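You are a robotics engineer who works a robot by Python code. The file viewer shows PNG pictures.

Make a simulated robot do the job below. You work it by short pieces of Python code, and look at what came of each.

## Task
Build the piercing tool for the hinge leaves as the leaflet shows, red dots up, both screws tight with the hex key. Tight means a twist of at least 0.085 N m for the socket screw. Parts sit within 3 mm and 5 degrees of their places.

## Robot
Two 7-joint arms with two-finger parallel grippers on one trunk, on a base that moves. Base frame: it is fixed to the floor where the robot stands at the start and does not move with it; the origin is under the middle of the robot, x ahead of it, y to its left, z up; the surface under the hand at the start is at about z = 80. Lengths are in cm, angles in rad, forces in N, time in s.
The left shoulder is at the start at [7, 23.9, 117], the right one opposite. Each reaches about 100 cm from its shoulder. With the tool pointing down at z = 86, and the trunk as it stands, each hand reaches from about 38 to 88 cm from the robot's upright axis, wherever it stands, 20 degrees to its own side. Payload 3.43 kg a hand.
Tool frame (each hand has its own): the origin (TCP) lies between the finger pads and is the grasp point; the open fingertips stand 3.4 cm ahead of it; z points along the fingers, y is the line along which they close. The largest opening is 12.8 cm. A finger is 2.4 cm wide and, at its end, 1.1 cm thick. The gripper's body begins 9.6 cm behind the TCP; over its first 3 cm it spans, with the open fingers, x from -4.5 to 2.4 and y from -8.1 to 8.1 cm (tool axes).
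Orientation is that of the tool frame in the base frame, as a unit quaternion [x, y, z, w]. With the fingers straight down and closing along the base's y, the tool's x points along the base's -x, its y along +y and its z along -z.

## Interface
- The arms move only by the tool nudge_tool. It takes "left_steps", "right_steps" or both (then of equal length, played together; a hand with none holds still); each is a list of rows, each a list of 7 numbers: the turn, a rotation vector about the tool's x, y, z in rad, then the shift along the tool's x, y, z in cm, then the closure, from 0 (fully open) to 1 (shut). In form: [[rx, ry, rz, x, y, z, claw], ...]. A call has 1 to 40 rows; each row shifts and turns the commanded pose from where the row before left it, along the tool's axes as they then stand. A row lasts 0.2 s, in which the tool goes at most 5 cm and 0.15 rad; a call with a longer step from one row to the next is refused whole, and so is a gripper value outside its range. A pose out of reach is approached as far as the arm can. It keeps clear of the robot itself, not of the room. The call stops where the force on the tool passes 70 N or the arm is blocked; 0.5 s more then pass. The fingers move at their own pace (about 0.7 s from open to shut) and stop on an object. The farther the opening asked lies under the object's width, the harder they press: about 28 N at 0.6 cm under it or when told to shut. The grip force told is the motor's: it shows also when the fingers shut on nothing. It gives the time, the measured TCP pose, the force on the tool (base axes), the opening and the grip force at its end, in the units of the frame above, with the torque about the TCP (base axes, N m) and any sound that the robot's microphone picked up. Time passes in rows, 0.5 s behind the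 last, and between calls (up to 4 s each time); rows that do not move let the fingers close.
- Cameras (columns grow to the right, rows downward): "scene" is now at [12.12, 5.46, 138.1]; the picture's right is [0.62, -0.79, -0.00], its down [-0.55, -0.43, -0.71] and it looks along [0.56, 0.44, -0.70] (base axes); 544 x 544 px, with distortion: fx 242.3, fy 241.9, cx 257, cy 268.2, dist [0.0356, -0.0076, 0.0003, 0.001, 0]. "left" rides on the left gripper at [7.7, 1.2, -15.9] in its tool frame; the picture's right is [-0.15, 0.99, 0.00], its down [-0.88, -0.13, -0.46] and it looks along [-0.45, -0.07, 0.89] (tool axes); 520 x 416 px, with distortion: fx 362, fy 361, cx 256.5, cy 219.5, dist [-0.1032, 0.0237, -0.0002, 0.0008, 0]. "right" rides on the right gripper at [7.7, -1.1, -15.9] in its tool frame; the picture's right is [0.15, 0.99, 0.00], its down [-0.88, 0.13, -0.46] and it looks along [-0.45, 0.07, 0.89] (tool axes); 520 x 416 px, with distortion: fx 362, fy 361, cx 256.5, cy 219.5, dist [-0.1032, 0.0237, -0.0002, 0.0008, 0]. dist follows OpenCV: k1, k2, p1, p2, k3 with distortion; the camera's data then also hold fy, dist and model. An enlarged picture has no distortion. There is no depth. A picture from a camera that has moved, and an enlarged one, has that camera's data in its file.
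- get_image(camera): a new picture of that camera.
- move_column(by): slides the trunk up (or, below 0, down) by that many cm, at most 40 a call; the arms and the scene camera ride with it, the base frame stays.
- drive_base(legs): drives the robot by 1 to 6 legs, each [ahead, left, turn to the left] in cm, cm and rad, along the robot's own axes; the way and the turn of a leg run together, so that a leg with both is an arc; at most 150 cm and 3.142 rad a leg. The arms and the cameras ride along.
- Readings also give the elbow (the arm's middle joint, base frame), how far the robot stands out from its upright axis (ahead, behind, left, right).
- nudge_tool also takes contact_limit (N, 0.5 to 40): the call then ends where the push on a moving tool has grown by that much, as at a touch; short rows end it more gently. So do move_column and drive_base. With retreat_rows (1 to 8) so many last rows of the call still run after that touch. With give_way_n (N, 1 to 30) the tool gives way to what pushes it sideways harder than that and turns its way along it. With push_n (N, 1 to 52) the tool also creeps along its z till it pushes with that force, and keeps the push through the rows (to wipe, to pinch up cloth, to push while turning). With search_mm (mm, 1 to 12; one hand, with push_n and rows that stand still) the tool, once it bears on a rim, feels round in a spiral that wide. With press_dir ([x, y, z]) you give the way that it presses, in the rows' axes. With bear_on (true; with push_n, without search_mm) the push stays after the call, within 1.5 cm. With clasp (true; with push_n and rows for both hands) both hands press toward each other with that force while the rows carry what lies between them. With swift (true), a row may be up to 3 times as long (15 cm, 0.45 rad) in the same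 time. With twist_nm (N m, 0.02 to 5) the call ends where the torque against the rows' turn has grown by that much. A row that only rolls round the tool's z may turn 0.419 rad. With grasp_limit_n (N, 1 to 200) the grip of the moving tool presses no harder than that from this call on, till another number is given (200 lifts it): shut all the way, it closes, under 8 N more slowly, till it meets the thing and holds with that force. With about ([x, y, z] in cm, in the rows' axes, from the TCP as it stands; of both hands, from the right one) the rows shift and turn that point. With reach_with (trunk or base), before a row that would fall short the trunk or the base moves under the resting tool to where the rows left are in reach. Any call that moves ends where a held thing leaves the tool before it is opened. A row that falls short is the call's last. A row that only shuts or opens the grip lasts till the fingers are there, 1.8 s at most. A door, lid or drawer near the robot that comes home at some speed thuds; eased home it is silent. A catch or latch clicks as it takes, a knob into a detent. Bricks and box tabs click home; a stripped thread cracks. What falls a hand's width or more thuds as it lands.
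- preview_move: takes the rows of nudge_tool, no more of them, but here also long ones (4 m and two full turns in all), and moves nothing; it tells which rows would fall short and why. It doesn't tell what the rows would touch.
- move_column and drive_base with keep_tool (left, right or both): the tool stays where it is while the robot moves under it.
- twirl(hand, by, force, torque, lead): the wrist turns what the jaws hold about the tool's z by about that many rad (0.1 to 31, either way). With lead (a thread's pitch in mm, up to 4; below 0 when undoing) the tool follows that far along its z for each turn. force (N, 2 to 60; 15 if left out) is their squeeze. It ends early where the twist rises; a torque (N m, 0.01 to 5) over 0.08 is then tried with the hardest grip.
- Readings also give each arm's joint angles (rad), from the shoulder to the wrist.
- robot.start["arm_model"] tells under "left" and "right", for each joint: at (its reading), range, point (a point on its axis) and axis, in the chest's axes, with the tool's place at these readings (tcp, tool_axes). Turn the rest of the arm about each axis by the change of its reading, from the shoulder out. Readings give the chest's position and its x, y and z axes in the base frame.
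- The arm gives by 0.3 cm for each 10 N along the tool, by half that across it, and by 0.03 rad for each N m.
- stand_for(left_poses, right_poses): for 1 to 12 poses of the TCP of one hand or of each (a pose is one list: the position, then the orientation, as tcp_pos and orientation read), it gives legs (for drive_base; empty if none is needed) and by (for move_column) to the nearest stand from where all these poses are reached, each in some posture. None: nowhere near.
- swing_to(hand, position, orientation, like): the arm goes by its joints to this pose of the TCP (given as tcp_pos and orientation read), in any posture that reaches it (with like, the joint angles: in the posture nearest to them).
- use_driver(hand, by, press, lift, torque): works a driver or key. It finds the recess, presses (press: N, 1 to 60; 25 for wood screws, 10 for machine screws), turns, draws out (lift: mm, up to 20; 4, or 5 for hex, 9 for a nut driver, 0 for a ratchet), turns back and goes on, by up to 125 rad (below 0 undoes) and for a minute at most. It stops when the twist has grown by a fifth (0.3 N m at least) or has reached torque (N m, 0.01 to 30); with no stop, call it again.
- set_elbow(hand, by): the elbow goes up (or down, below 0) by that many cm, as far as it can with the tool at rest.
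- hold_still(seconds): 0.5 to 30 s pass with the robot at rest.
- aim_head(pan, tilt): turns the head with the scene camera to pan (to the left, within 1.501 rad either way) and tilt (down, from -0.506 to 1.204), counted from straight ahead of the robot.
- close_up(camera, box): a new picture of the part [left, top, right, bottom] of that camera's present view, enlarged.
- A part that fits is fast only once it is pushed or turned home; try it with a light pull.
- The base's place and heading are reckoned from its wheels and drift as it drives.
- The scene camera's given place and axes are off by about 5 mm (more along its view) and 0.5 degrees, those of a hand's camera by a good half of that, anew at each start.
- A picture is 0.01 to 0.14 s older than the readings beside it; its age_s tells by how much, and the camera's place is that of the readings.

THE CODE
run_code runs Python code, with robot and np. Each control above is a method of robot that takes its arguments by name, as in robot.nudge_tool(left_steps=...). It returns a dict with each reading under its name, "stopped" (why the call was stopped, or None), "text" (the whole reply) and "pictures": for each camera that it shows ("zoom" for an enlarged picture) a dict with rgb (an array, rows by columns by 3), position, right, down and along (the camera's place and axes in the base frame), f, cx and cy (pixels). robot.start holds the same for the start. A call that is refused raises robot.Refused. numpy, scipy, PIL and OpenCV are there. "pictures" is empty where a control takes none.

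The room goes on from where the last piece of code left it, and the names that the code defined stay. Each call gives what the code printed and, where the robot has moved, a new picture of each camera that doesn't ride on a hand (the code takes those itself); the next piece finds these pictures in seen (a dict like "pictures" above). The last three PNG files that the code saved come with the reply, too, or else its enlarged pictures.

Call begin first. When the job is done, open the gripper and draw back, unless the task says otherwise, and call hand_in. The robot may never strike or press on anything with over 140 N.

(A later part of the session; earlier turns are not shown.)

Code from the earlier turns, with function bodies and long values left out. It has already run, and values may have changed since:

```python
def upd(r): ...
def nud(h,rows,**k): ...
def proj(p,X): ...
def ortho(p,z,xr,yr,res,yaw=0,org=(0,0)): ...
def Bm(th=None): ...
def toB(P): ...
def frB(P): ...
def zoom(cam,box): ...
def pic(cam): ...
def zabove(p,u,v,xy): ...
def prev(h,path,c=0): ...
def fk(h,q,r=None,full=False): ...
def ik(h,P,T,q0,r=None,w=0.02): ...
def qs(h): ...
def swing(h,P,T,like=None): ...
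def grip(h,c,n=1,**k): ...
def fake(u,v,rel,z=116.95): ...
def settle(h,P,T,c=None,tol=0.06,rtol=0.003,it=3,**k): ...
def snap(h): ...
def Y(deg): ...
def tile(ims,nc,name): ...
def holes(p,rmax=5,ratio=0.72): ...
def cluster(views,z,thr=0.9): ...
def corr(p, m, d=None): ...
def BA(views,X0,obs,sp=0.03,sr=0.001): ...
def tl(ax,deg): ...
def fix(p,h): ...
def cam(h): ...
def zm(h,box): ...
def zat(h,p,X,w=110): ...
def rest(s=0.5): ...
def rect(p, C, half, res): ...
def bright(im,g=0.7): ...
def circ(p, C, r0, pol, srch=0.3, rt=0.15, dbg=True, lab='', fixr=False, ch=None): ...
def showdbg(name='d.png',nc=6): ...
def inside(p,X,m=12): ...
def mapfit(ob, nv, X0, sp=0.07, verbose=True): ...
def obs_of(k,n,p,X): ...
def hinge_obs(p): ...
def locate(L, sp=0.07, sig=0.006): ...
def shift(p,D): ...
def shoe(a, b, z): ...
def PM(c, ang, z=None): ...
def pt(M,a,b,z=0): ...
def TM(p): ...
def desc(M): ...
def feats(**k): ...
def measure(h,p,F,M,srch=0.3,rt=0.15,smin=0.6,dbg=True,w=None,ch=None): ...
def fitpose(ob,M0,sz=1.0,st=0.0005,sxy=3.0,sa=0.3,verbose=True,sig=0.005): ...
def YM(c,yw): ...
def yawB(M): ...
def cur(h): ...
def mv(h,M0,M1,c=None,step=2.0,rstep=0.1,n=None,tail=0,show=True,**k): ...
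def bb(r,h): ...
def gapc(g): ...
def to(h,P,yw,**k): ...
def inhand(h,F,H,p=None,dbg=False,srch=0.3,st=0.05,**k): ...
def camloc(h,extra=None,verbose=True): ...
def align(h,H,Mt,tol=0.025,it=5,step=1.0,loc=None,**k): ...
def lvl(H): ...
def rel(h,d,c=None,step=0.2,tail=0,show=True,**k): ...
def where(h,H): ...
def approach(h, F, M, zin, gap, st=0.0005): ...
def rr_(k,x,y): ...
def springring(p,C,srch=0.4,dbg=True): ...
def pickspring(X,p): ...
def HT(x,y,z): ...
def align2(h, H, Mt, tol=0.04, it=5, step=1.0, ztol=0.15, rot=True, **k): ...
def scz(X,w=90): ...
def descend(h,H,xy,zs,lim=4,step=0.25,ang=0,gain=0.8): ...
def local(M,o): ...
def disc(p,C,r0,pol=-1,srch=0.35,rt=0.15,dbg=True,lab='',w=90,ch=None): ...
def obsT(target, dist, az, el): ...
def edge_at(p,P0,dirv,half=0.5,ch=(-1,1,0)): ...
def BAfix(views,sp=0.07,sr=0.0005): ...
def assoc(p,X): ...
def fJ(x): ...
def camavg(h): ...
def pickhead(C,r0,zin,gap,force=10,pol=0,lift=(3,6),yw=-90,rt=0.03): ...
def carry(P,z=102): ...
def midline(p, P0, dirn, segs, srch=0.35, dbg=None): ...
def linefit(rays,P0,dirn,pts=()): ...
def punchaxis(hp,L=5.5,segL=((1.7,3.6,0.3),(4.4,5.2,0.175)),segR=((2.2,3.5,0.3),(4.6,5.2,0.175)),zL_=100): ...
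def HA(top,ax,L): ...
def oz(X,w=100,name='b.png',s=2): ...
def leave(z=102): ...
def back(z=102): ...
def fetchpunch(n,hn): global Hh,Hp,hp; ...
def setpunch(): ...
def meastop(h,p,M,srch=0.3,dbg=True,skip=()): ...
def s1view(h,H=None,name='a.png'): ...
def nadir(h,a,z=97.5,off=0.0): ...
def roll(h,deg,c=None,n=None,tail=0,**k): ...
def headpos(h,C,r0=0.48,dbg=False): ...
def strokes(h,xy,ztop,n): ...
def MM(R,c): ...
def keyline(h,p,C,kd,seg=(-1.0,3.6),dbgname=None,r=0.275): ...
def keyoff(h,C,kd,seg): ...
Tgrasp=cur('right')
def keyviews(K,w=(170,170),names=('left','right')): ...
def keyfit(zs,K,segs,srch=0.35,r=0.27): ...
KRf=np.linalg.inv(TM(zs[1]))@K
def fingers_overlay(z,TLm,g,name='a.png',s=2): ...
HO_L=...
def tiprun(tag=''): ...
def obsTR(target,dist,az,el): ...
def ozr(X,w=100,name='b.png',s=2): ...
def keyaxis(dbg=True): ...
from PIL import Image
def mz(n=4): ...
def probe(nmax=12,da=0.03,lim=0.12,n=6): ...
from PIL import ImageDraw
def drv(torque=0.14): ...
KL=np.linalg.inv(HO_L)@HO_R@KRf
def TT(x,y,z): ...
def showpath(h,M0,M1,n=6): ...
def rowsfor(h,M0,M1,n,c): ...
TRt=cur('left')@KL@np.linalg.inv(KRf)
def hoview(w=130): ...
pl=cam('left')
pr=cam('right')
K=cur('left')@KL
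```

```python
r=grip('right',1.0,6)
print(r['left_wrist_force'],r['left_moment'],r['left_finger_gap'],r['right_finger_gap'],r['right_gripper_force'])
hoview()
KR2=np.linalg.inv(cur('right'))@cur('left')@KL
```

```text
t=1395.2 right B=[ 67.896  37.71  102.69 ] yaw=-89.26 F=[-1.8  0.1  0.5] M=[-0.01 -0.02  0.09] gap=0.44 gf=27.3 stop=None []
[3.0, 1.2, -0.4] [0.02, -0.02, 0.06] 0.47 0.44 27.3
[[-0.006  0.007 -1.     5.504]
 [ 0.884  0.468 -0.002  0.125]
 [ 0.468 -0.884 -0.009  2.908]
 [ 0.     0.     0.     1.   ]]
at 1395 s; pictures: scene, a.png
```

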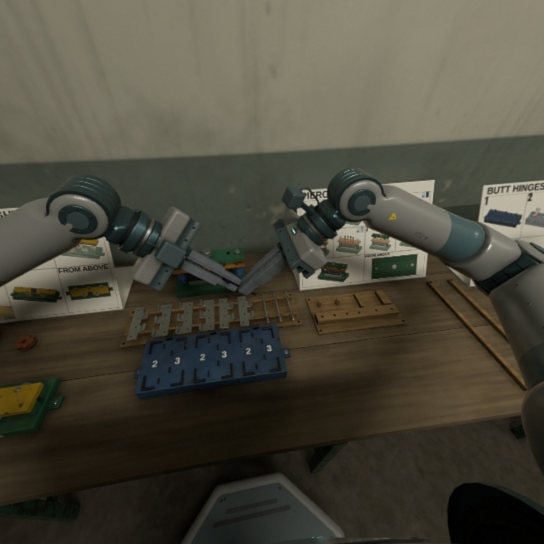

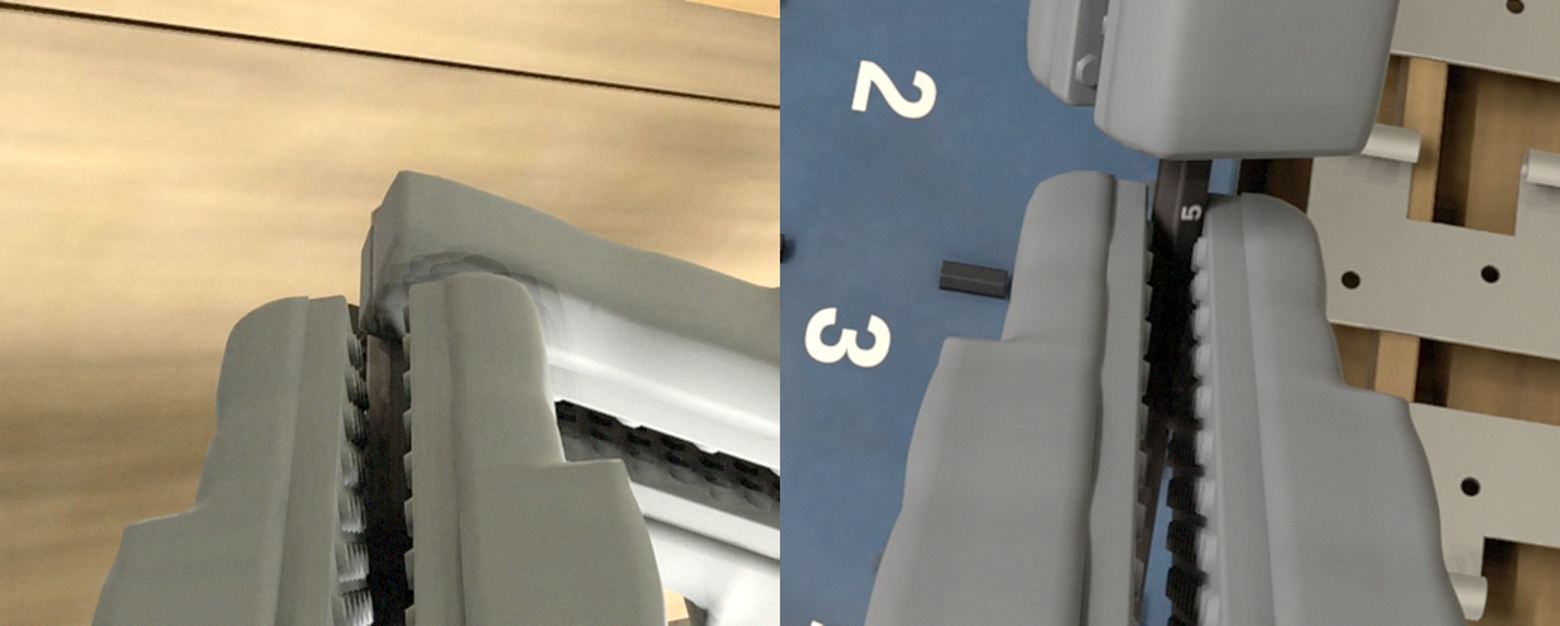

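```python
r=grip('left',gapc(2.2),4)
print(r['right_finger_gap'],r['right_wrist_force'])
r=nud('left',[[0,0,0,0,0,-0.7,gapc(2.2)]]*12,contact_limit=3)
print(r['stopped'],r['right_finger_gap'])
K=cur('right')@KR2
pl=cam('left'); pr=cam('right')
X=frB((K@[0,0,4,1])[:3])
a=zat('left',pl,X,w=170); b=zat('right',pr,X,w=200)
Image.fromarray(np.hstack([bright(a['rgb']),bright(b['rgb'])])).resize((1560,626)).save('a.png')
```

```text
t=1396.4 left B=[ 67.798  43.501 104.53 ] yaw=-143.03 F=[-0.1  0.9  0. ] M=[0.01 0.01 0.03] gap=2.22 gf=0.2 stop=None []
0.44 [0.0, 0.4, -0.6]
None 0.44
at 1400 s; pictures: scene, a.png
```

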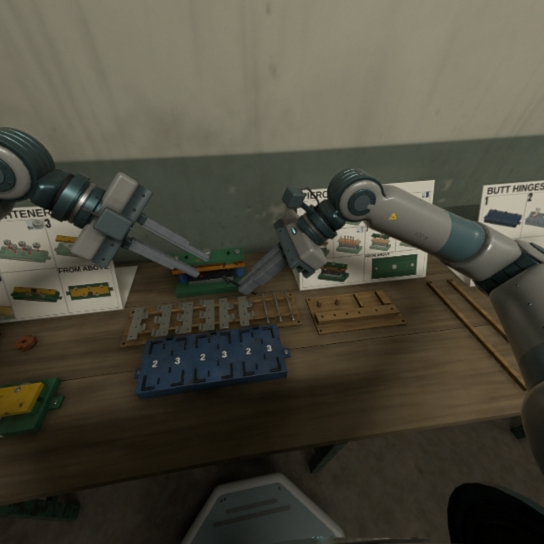

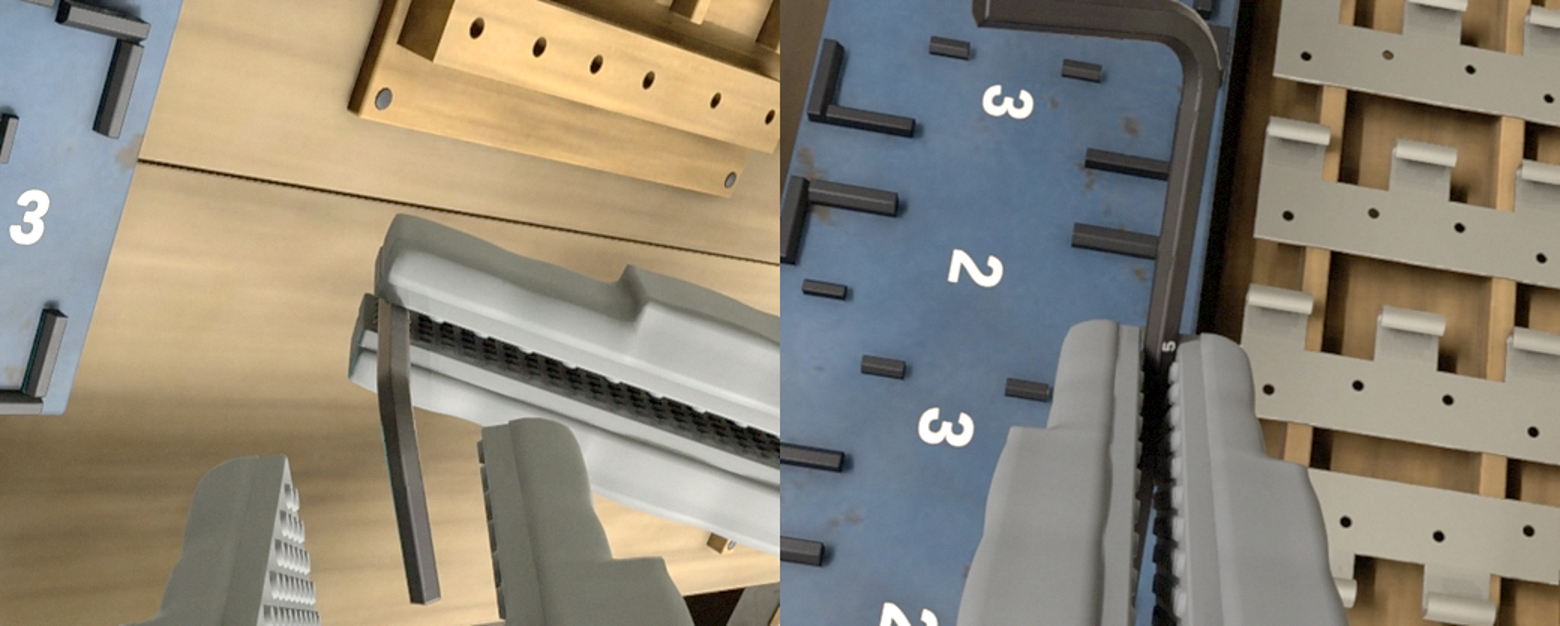

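```python
r=rel('left',[0,9,0],step=1.5)
M1=YM([71,24,102],-150); M2=YM([73,10,100],-215); 
TP=Tgrasp.copy(); 
M3=TP@TT(0,0,-9)
print(M1,M3)
rows=rowsfor('right',cur('right'),M1,12,1.0)+rowsfor('right',M1,M2,10,1.0)+rowsfor('right',M2,M3,10,1.0)
pv=robot.preview_move(right_steps=rows); print(pv['text'])
showpath('right',cur('right'),M1,4); showpath('right',M1,M2,3); showpath('right',M2,M3,3)
```

```text
t=1402.0 left B=[ 67.664  58.391 110.51 ] yaw=-142.93 F=[ 0.1  0.2 -0.1] M=[ 0.    0.   -0.01] gap=2.22 gf=0.0 stop=None []
[[  0.866   0.5     0.     71.   ]
 [  0.5    -0.866   0.     24.   ]
 [  0.      0.     -1.    102.   ]
 [  0.      0.      0.      1.   ]] [[ 0.037 -0.979 -0.203 76.033]
 [-0.999 -0.034 -0.016  3.721]
 [ 0.009  0.203 -0.979 94.023]
 [ 0.     0.     0.     1.   ]]
every row is in reach
angle 73.92640814692096
0.0 P [ 67.9  37.7 102.7] z [-0.01  0.7  -0.71] cam [ 67.9  31.9 119.4] z9 [67.8 44.1 96.2]
0.3 P [ 68.9  33.1 102.5] z [ 0.09  0.5  -0.86] cam [ 70.1  31.3 120. ] z9 [69.8 37.7 94.6]
0.7 P [ 70.   28.6 102.2] z [ 0.09  0.25 -0.96] cam [ 73.4  30.1 119.5] z9 [70.8 30.8 93.5]
1.0 P [ 71.  24. 102.] z [-0. -0. -1.] cam [ 77.7  27.9 117.9] z9 [71.  24.  92.9]
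angle 65.0
0.0 P [ 71.  24. 102.] z [ 0.  0. -1.] cam [ 77.7  27.8 117.9] z9 [71.  24.  92.9]
0.5 P [ 72.  17. 101.] z [ 0.  0. -1.] cam [ 79.7  16.7 116.9] z9 [72.  17.  91.9]
1.0 P [ 73.  10. 100.] z [ 0.  0. -1.] cam [ 79.3   5.6 115.9] z9 [73.  10.  90.9]
angle 54.13662874933206
0.0 P [ 73.  10. 100.] z [ 0.  0. -1.] cam [ 79.3   5.6 115.9] z9 [73.  10.  90.9]
0.5 P [74.5  6.9 97. ] z [-0.1  -0.03 -0.99] cam [ 79.8   0.6 112.7] z9 [73.6  6.6 88. ]
1.0 P [76.   3.7 94. ] z [-0.2  -0.02 -0.98] cam [ 79.5  -3.7 109.7] z9 [74.2  3.6 85.1]
at 1402 s; pictures: scene
```

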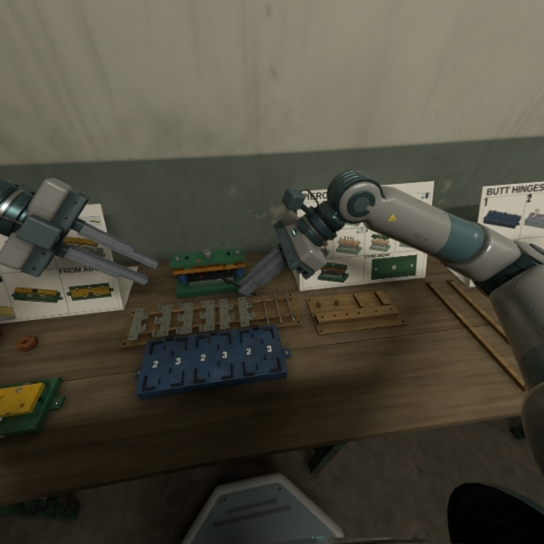

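```python
r=mv('right',cur('right'),M1,step=1.5,rstep=0.09)
r=mv('right',cur('right'),M2,step=1.5,rstep=0.09)
r=mv('right',cur('right'),M3,step=1.0,rstep=0.08)
print(qs('right'))
pr=cam('right')
b=zat('right',pr,frB(np.array([74.5,1.5,82.3])),w=200)
Image.fromarray(bright(b['rgb'])).resize((1300,1042)).save('a.png')
Kt=Tgrasp@KR2
print('key at Tgrasp: bend',Kt[:3,3],'tip',(Kt@[0,0,9.2,1])[:3],'short end',(Kt@[-3.3,0,0,1])[:3])
```

```text
t=1405.5 right B=[ 71.114  24.016 101.97 ] yaw=-150.09 F=[0.  0.  0.4] M=[0.   0.   0.03] gap=0.44 gf=27.9 stop=None []
t=1408.8 right B=[ 72.984  10.057 100.07 ] yaw=144.91 F=[ 0.3 -0.5 -0.1] M=[-0.04 -0.03  0.03] gap=0.44 gf=28.1 stop=None []
t=1411.8 right B=[75.903  3.703 93.97 ] yaw=92.00 F=[-0.7  0.2 -0.7] M=[0.01 0.02 0.02] gap=0.44 gf=28.0 stop=None []
[ 1.471  1.012 -1.422  1.714 -1.491  1.81   2.257]
key at Tgrasp: bend [73.696 -1.972 82.436] tip [73.393  7.223 82.435] short end [76.864 -1.868 83.356]
at 1412 s; pictures: scene, a.png
```

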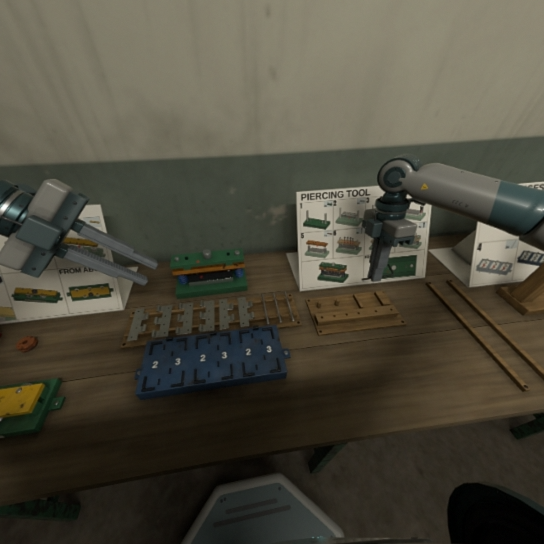

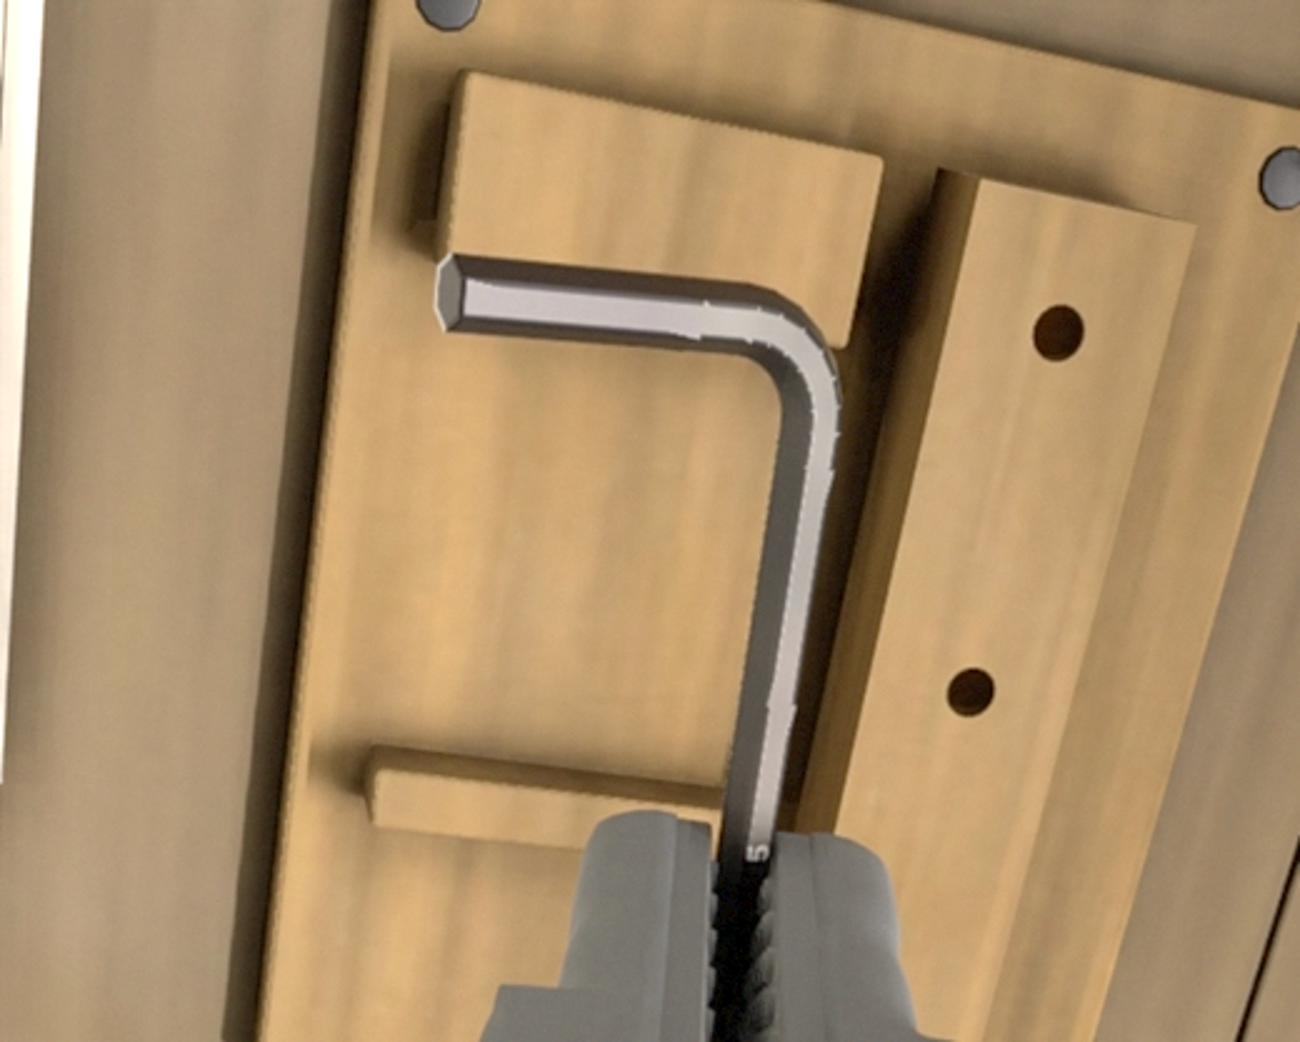

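```python
TP=Tgrasp.copy(); TP[:3,3]+=[0.3,-0.15,-0.1]
r=mv('right',cur('right'),TP@TT(0,0,-1.3),step=0.6,rstep=0.03,contact_limit=2.5)
print(np.linalg.inv(TP)@cur('right'))
pr=cam('right')
b=zat('right',pr,frB(np.array([74.5,1.0,82.3])),w=220)
Image.fromarray(bright(b['rgb'])).resize((1040,834)).save('a.png')
s=scz(np.array([74,2.5,83]),70)
print(type(s))
```

```text
t=1415.5 right B=[74.987  3.479 86.2  ] yaw=91.90 F=[ 0.8  1.  -0.5] M=[-0.02 -0.   -0.01] gap=0.44 gf=27.7 stop=None []
[[ 1.    -0.001  0.001  0.007]
 [ 0.001  1.    -0.001 -0.223]
 [-0.001  0.001  1.    -1.244]
 [ 0.     0.     0.     1.   ]]
<class 'dict'>
at 1416 s; pictures: scene, a.png
```

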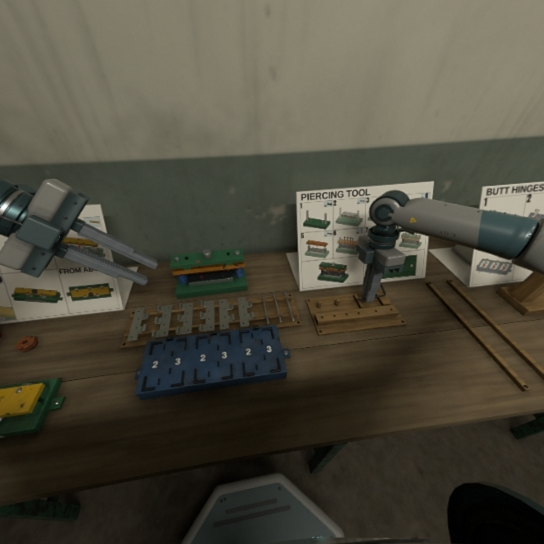

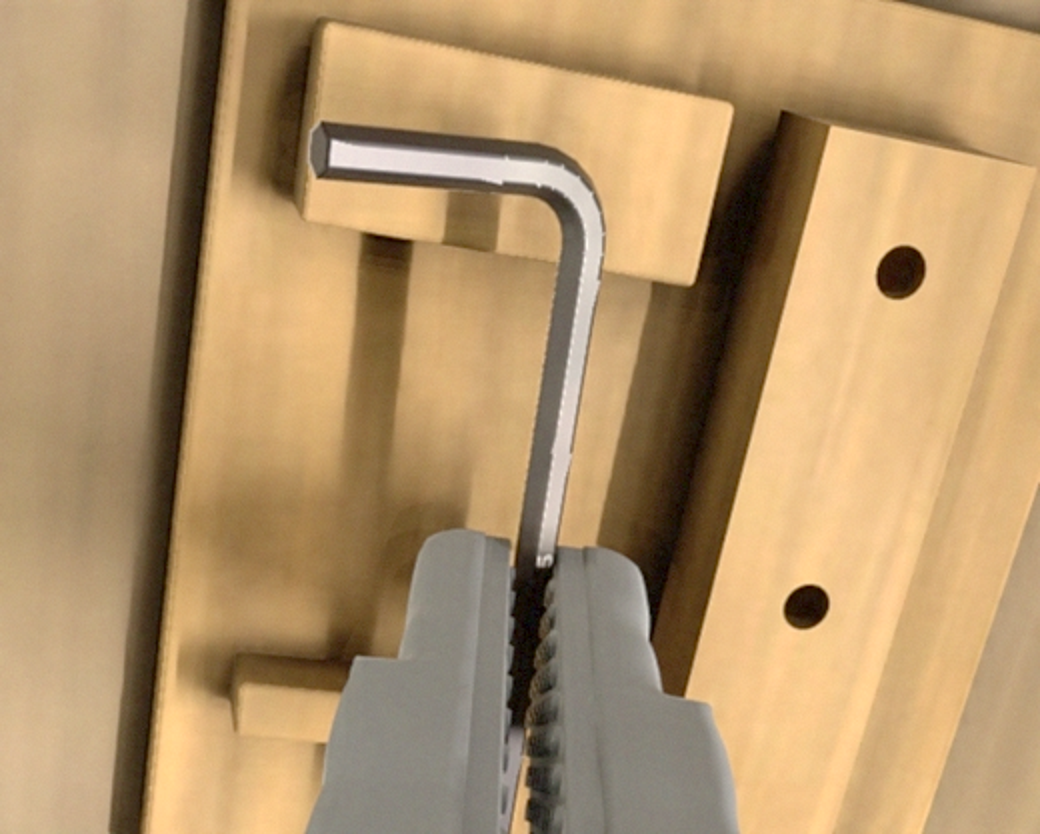

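```python
r=mv('right',cur('right'),TP@TT(0,-0.05,0.3),step=0.08,rstep=0.02,contact_limit=1.8)
K=cur('right')@KR2
print('bend',K[:3,3],'tip',(K@[0,0,9.2,1])[:3])
r=robot.hold_still(seconds=1.0); upd(r); print(r['right_mean force'],r['right_moment'])
pr=cam('right')
b=zat('right',pr,frB(np.array([74.5,1.0,82.3])),w=220)
Image.fromarray(bright(b['rgb'])).resize((1040,834)).save('a.png')
```

```text
t=1419.6 right B=[74.462  3.387 85.09 ] yaw=92.16 F=[ 1.1 -0.7  0.6] M=[ 0.04 -0.01 -0.03] gap=0.44 gf=28.0 stop=stopped in row 18 (right hand): the force on the tool changed by as much as was asked; the commanded pose now lies on the row's line, as far along as the tool got []
bend [74.008 -2.221 82.376] tip [73.698  6.974 82.364]
[0.1, 0.09, 0.11] [0.02, 0.0, -0.01]
at 1421 s; pictures: scene, a.png
```

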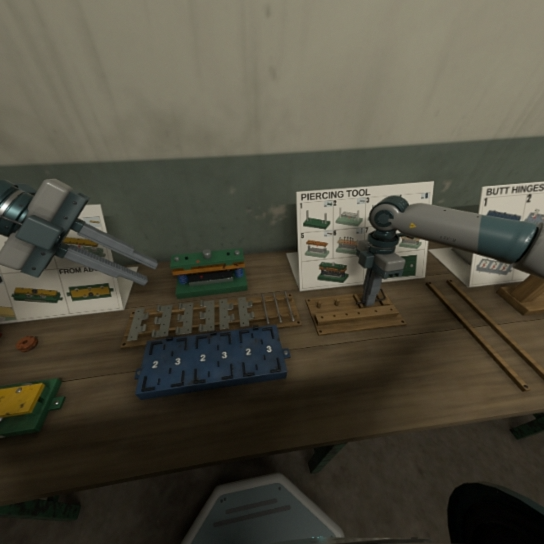

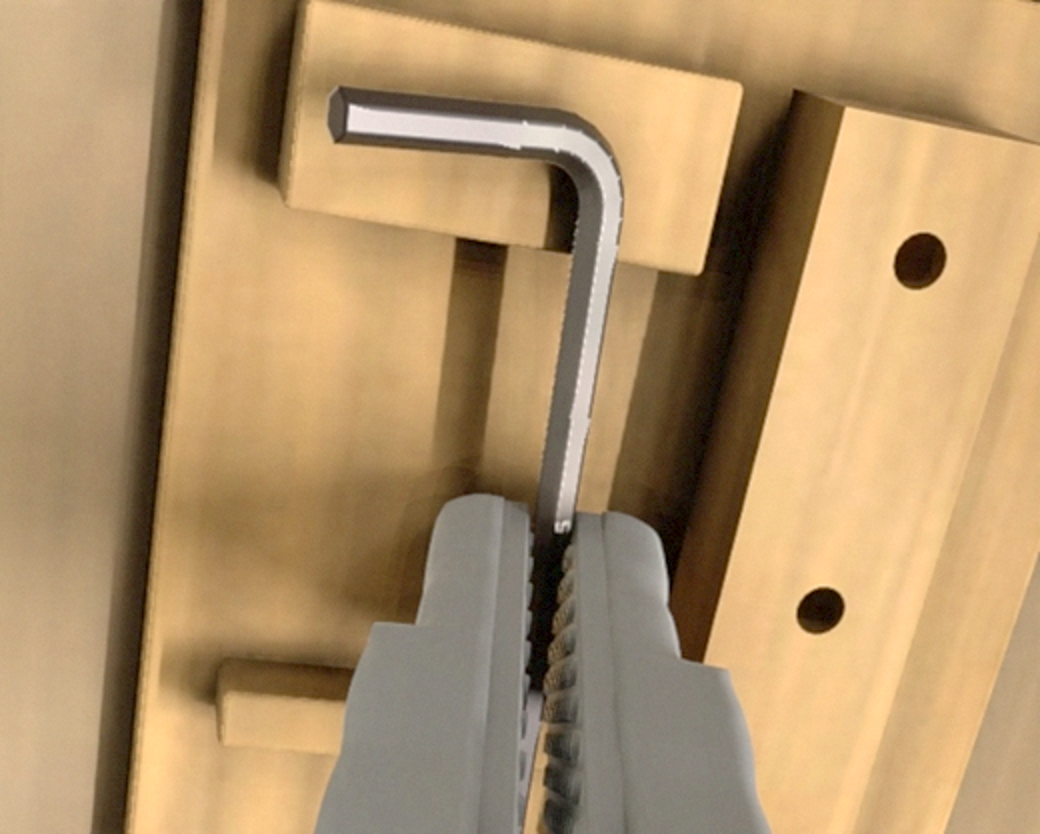

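```python
r=grip('right',gapc(1.1),5)
r=rest(0.5)
pr=cam('right'); b1=zat('right',pr,frB(np.array([74.5,1.0,82.3])),w=220)
r=nud('right',[[0,0,0,0,0,-0.3,gapc(1.1)]]*6+[[0,0,0,0,0,-1.0,gapc(1.1)]]*8,contact_limit=4)
print(r['stopped'])
r=grip('right',0.0,4)
pr=cam('right'); b2=zat('right',pr,frB(np.array([74.5,2.0,82.3])),w=220)
Image.fromarray(np.hstack([bright(b1['rgb']),bright(b2['rgb'])])).resize((1560,626)).save('a.png')
```

```text
t=1421.7 right B=[74.427  3.379 85.09 ] yaw=92.06 F=[-0.5  0.4  0.3] M=[ 0.02 -0.02 -0.01] gap=1.12 gf=0.2 stop=None []
None
t=1428.8 right B=[76.411  3.662 94.8  ] yaw=92.01 F=[ 0.2 -0.3 -0.5] M=[-0.01 -0.03  0.  ] gap=12.8 gf=0.0 stop=None []
at 1429 s; pictures: scene, a.png
```

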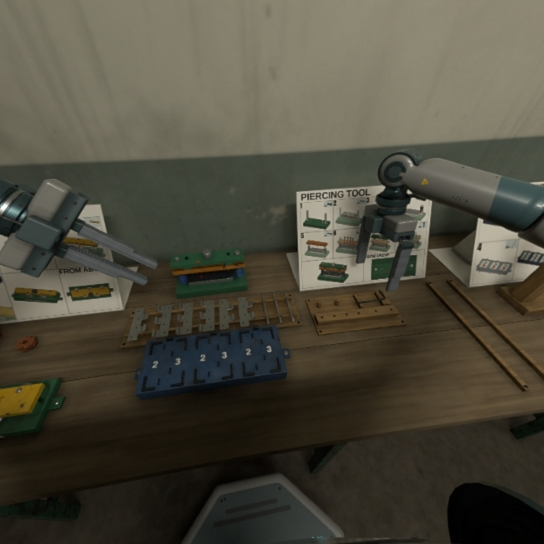

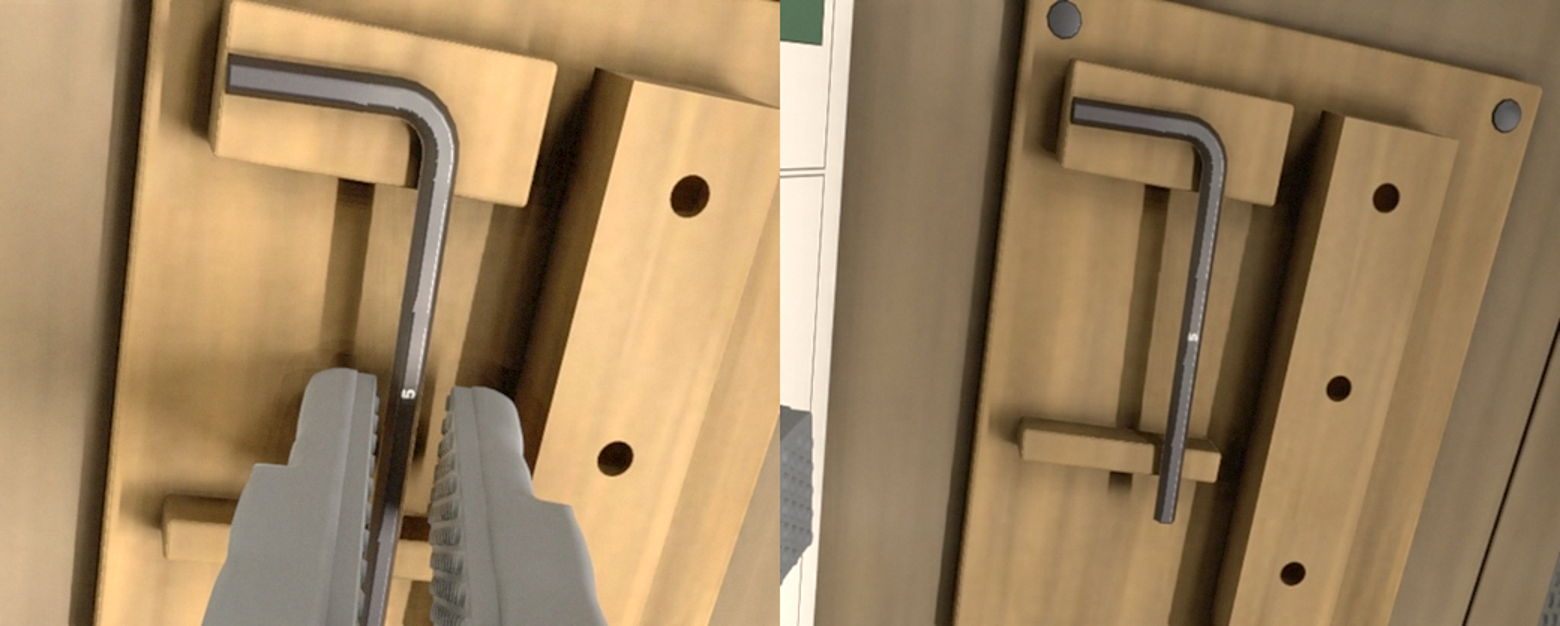

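```python
r=mv('right',cur('right'),YM([66,-8,104],92),step=1.5,rstep=0.05)
z1=robot.close_up(camera='scene',box=[292,178,440,290])['pictures']['zoom']
z2=robot.close_up(camera='scene',box=[160,230,260,310])['pictures']['zoom']
Image.fromarray(bright(z1['rgb'])).resize((z1['rgb'].shape[1]*2,z1['rgb'].shape[0]*2),Image.LANCZOS).save('a.png')
Image.fromarray(bright(z2['rgb'])).resize((z2['rgb'].shape[1]*2,z2['rgb'].shape[0]*2),Image.LANCZOS).save('b.png')
```

```text
t=1432.0 right B=[ 66.1    -7.984 103.82 ] yaw=92.18 F=[ 0.4  0.9 -0.1] M=[ 0.   -0.02 -0.02] gap=12.8 gf=0.1 stop=None []
at 1432 s; pictures: scene, a.png, b.png
```

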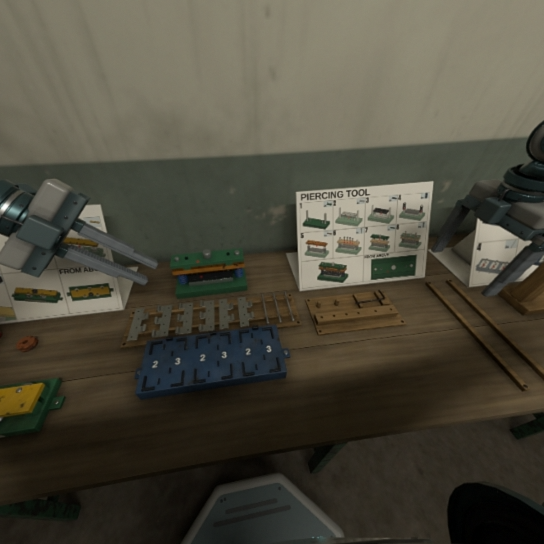

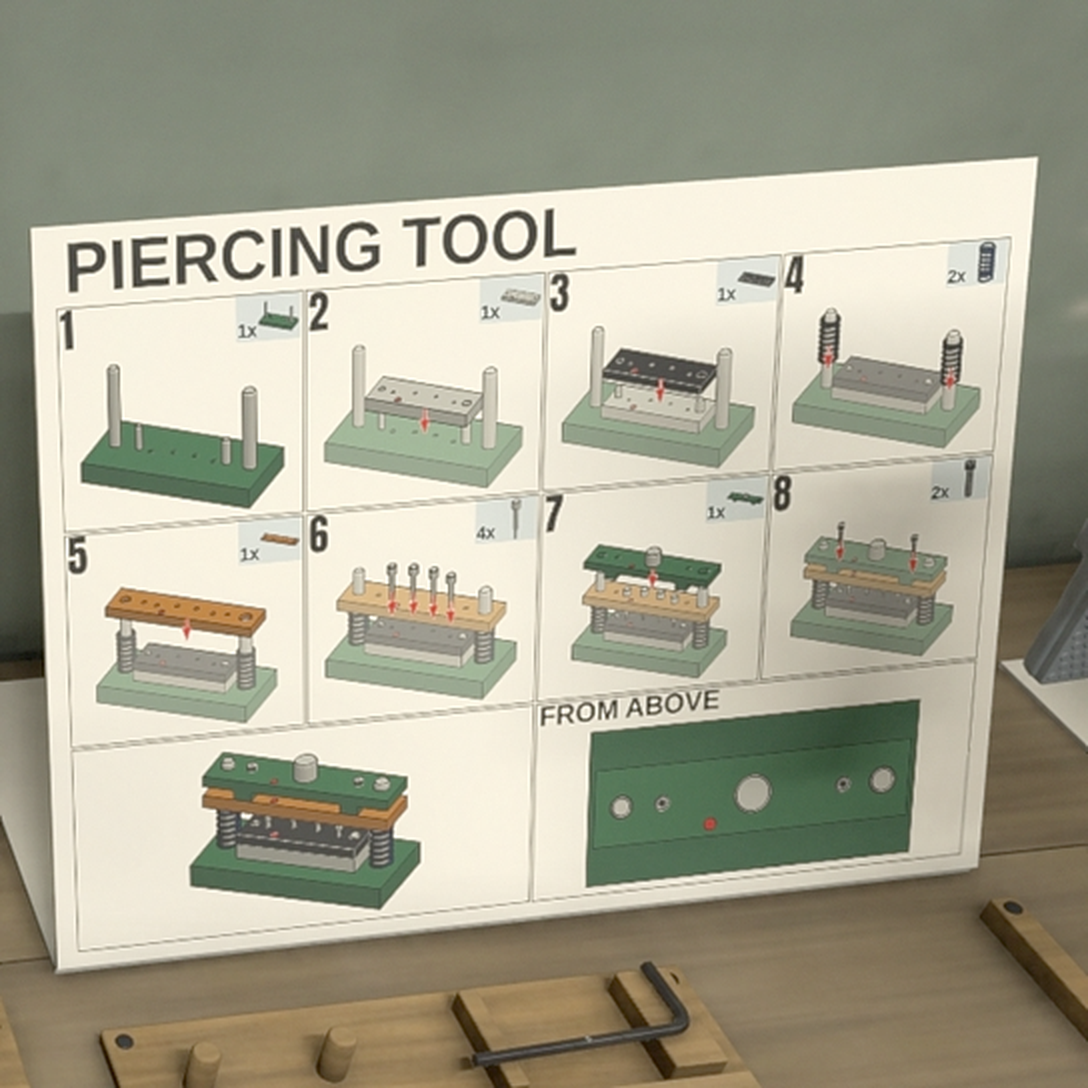

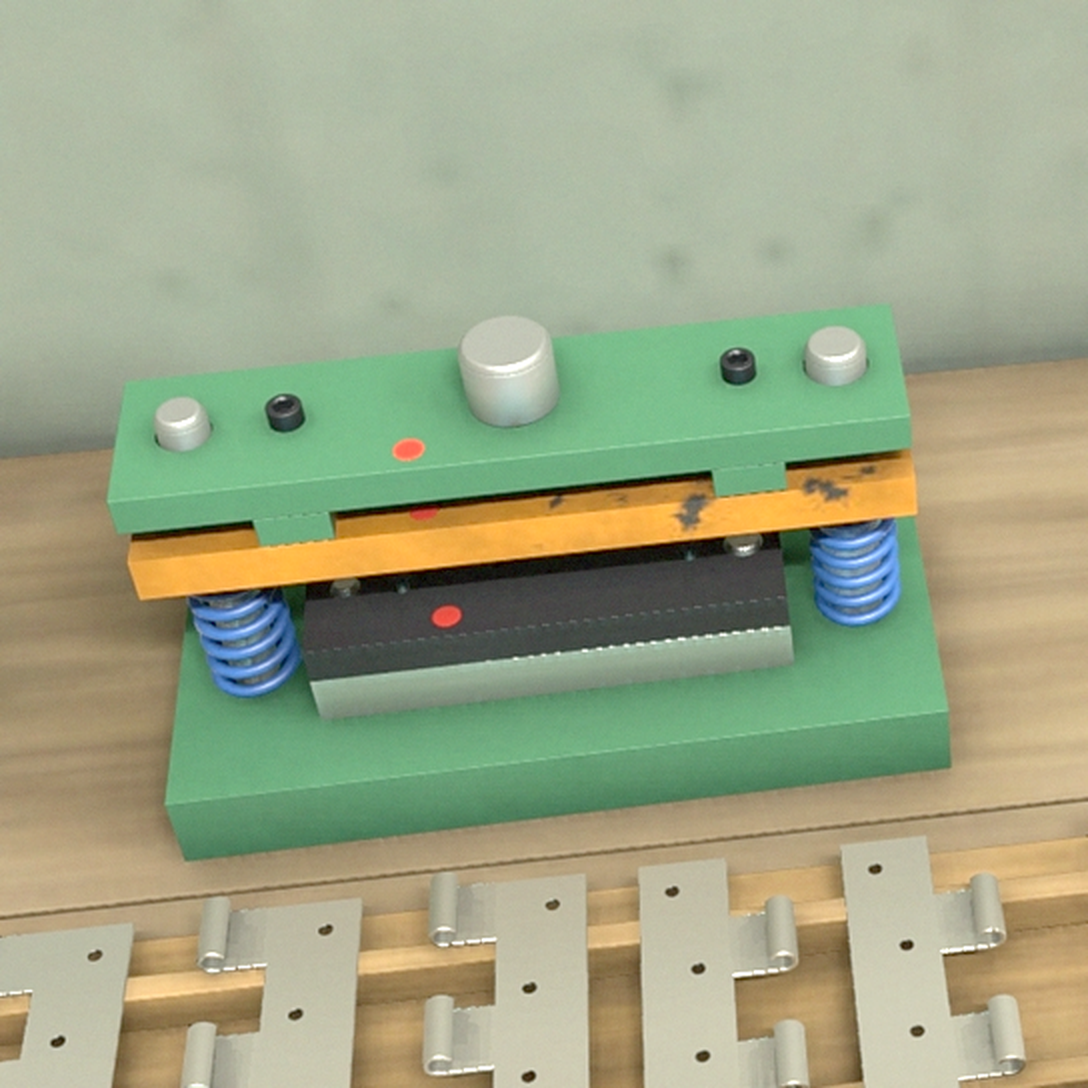

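```python
a=np.radians(12)
Rp=np.array([[-np.cos(a),0,np.sin(a)],[0,1,0],[-np.sin(a),0,-np.cos(a)]]); print(np.linalg.det(Rp), YM([0,0,0],0))
def PP(u,v,z):
    M=np.eye(4); M[:3,:3]=Rp; M[:3,3]=[u,v,z]; return M
A1=YM([72,54,105],-70); A2=PP(81.5,48.17,97); A3=PP(83.2,48.17,84.6); A4=PP(89.8,48.17,84.6)
c=gapc(9)
rows=rowsfor('left',cur('left'),A1,10,c)+rowsfor('left',A1,A2,10,c)+rowsfor('left',A2,A3,8,c)+rowsfor('left',A3,A4,8,c)
pv=robot.preview_move(left_steps=rows); print(pv['text'])
showpath('left',cur('left'),A1,4); showpath('left',A1,A2,4)
```

```text
1.0 [[-1. -0.  0.  0.]
 [ 0.  1.  0.  0.]
 [ 0.  0. -1.  0.]
 [ 0.  0.  0.  1.]]
every row is in reach
angle 91.82777292104669
0.0 P [ 67.7  58.4 110.4] z [ 0.   -0.71 -0.7 ] cam [ 74.5  72.2 119. ] z9 [ 67.7  51.9 104. ]
0.3 P [ 69.2  56.9 108.6] z [ 0.13 -0.51 -0.85] cam [ 71.5  70.7 119.4] z9 [ 70.4  52.3 100.9]
0.7 P [ 70.6  55.5 106.8] z [ 0.13 -0.25 -0.96] cam [ 69.4  66.8 120.3] z9 [71.8 53.2 98.1]
1.0 P [ 72.  54. 105.] z [-0. -0. -1.] cam [ 69.4  61.2 120.9] z9 [72.  54.  95.9]
angle 70.89156779458135
0.0 P [ 72.  54. 105.] z [ 0.  0. -1.] cam [ 69.4  61.2 120.9] z9 [72.  54.  95.9]
0.3 P [ 75.2  52.1 102.3] z [ 0.07 -0.03 -1.  ] cam [ 68.8  58.1 117.7] z9 [75.8 51.8 93.3]
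0.7 P [78.3 50.1 99.7] z [ 0.14 -0.03 -0.99] cam [ 69.1  53.6 114.3] z9 [79.6 49.8 90.7]
1.0 P [81.5 48.2 97. ] z [ 0.21 -0.   -0.98] cam [ 70.7  48.2 111. ] z9 [83.4 48.2 88.1]
at 1432 s; pictures: scene
```

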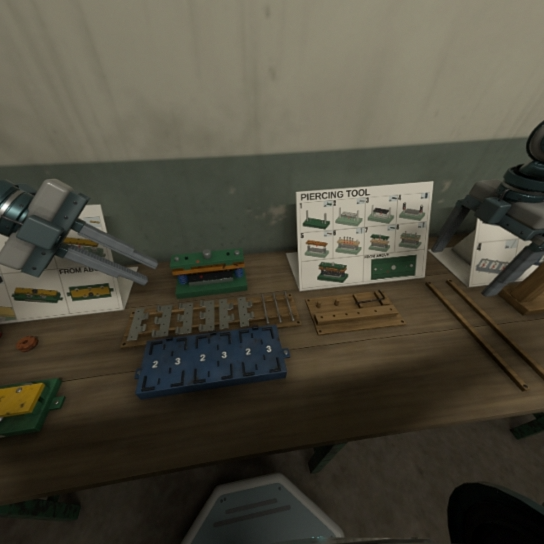

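```python
r=grip('left',c,3)
r=mv('left',cur('left'),A1,step=1.5,rstep=0.09)
r=mv('left',cur('left'),A2,step=1.2,rstep=0.08,contact_limit=5)
r=mv('left',cur('left'),PP(82.0,48.17,91),step=0.8,rstep=0.05,contact_limit=4)
pl=cam('left')
im=Image.fromarray(bright(pl['rgb'])).resize((1560,1248),Image.BICUBIC); d=ImageDraw.Draw(im)
def ln(P0,P1,col):
    pts=[tuple((np.array(proj(pl,frB(np.array(P0)*(1-s)+np.array(P1)*s))).ravel()[:2]+0.5)*3) for s in np.linspace(0,1,12)]
    d.line(pts,fill=col,width=1)
ln([85.65,38.17,82.6],[85.65,58.17,82.6],'red'); ln([85.65,38.17,80.08],[85.65,58.17,80.08],'red')
ln([81,36,82.5],[81,60,82.5],'cyan'); ln([82.2,36,83],[82.2,60,83],'yellow')
im.save('a.png')
```

```text
t=1433.1 left B=[ 67.707  58.364 110.51 ] yaw=-142.94 F=[ 0.9  0.1 -0.8] M=[-0.04  0.01  0.01] gap=9.06 gf=0.2 stop=None []
t=1437.3 left B=[ 72.007  54.045 104.99 ] yaw=-70.04 F=[-0.2  0.3 -0.3] M=[-0.01  0.04  0.  ] gap=9.06 gf=0.0 stop=None []
t=1444.2 left B=[81.487 48.333 97.05 ] yaw=0.25 F=[-0.4 -0.4  0.5] M=[ 0.02  0.02 -0.01] gap=9.06 gf=0.0 stop=None []
t=1447.1 left B=[82.006 47.979 91.04 ] yaw=0.25 F=[-0.5 -0.2 -0.7] M=[ 0.   -0.02  0.  ] gap=9.06 gf=0.1 stop=None []
at 1447 s; pictures: scene, a.png
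```

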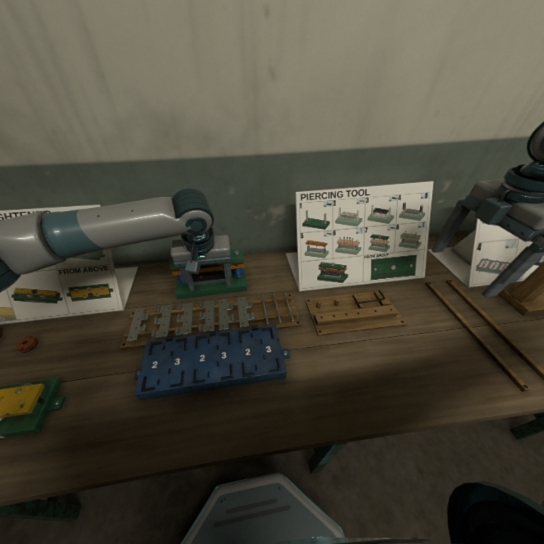

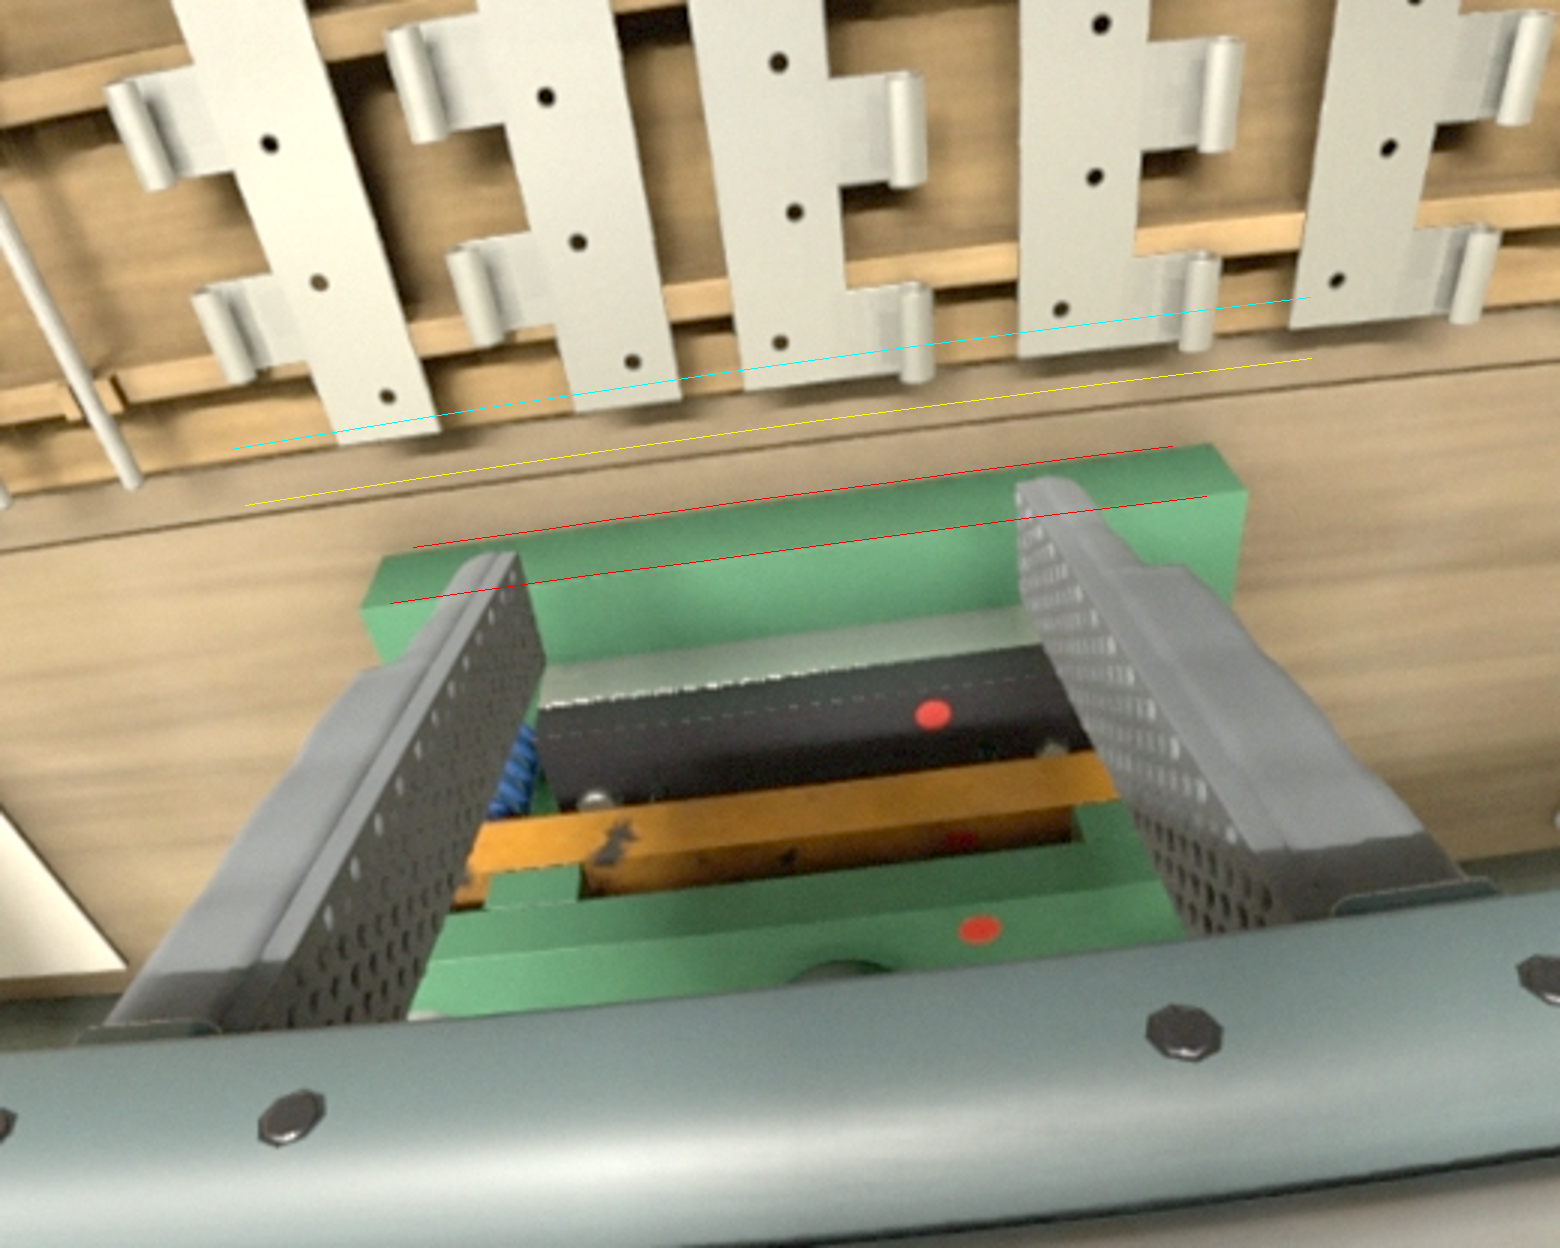

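```python
r=mv('left',cur('left'),PP(83.4,48.17,88.5),step=0.5,rstep=0.03,contact_limit=2.5)
r=mv('left',cur('left'),PP(83.4,48.17,84.7),step=0.3,rstep=0.03,contact_limit=2.5)
pl=cam('left')
Image.fromarray(bright(pl['rgb'])).resize((1300,1040),Image.BICUBIC).save('a.png')
```

```text
t=1449.0 left B=[83.358 48.082 88.52 ] yaw=-0.26 F=[ 0.4 -0.  -1. ] M=[ 0.02 -0.03  0.03] gap=9.06 gf=0.0 stop=None []
t=1452.2 left B=[83.262 48.225 84.63 ] yaw=0.01 F=[ 1.1  0.2 -1.2] M=[ 0.02 -0.02  0.02] gap=9.06 gf=0.1 stop=None []
at 1452 s; pictures: scene, a.png
```

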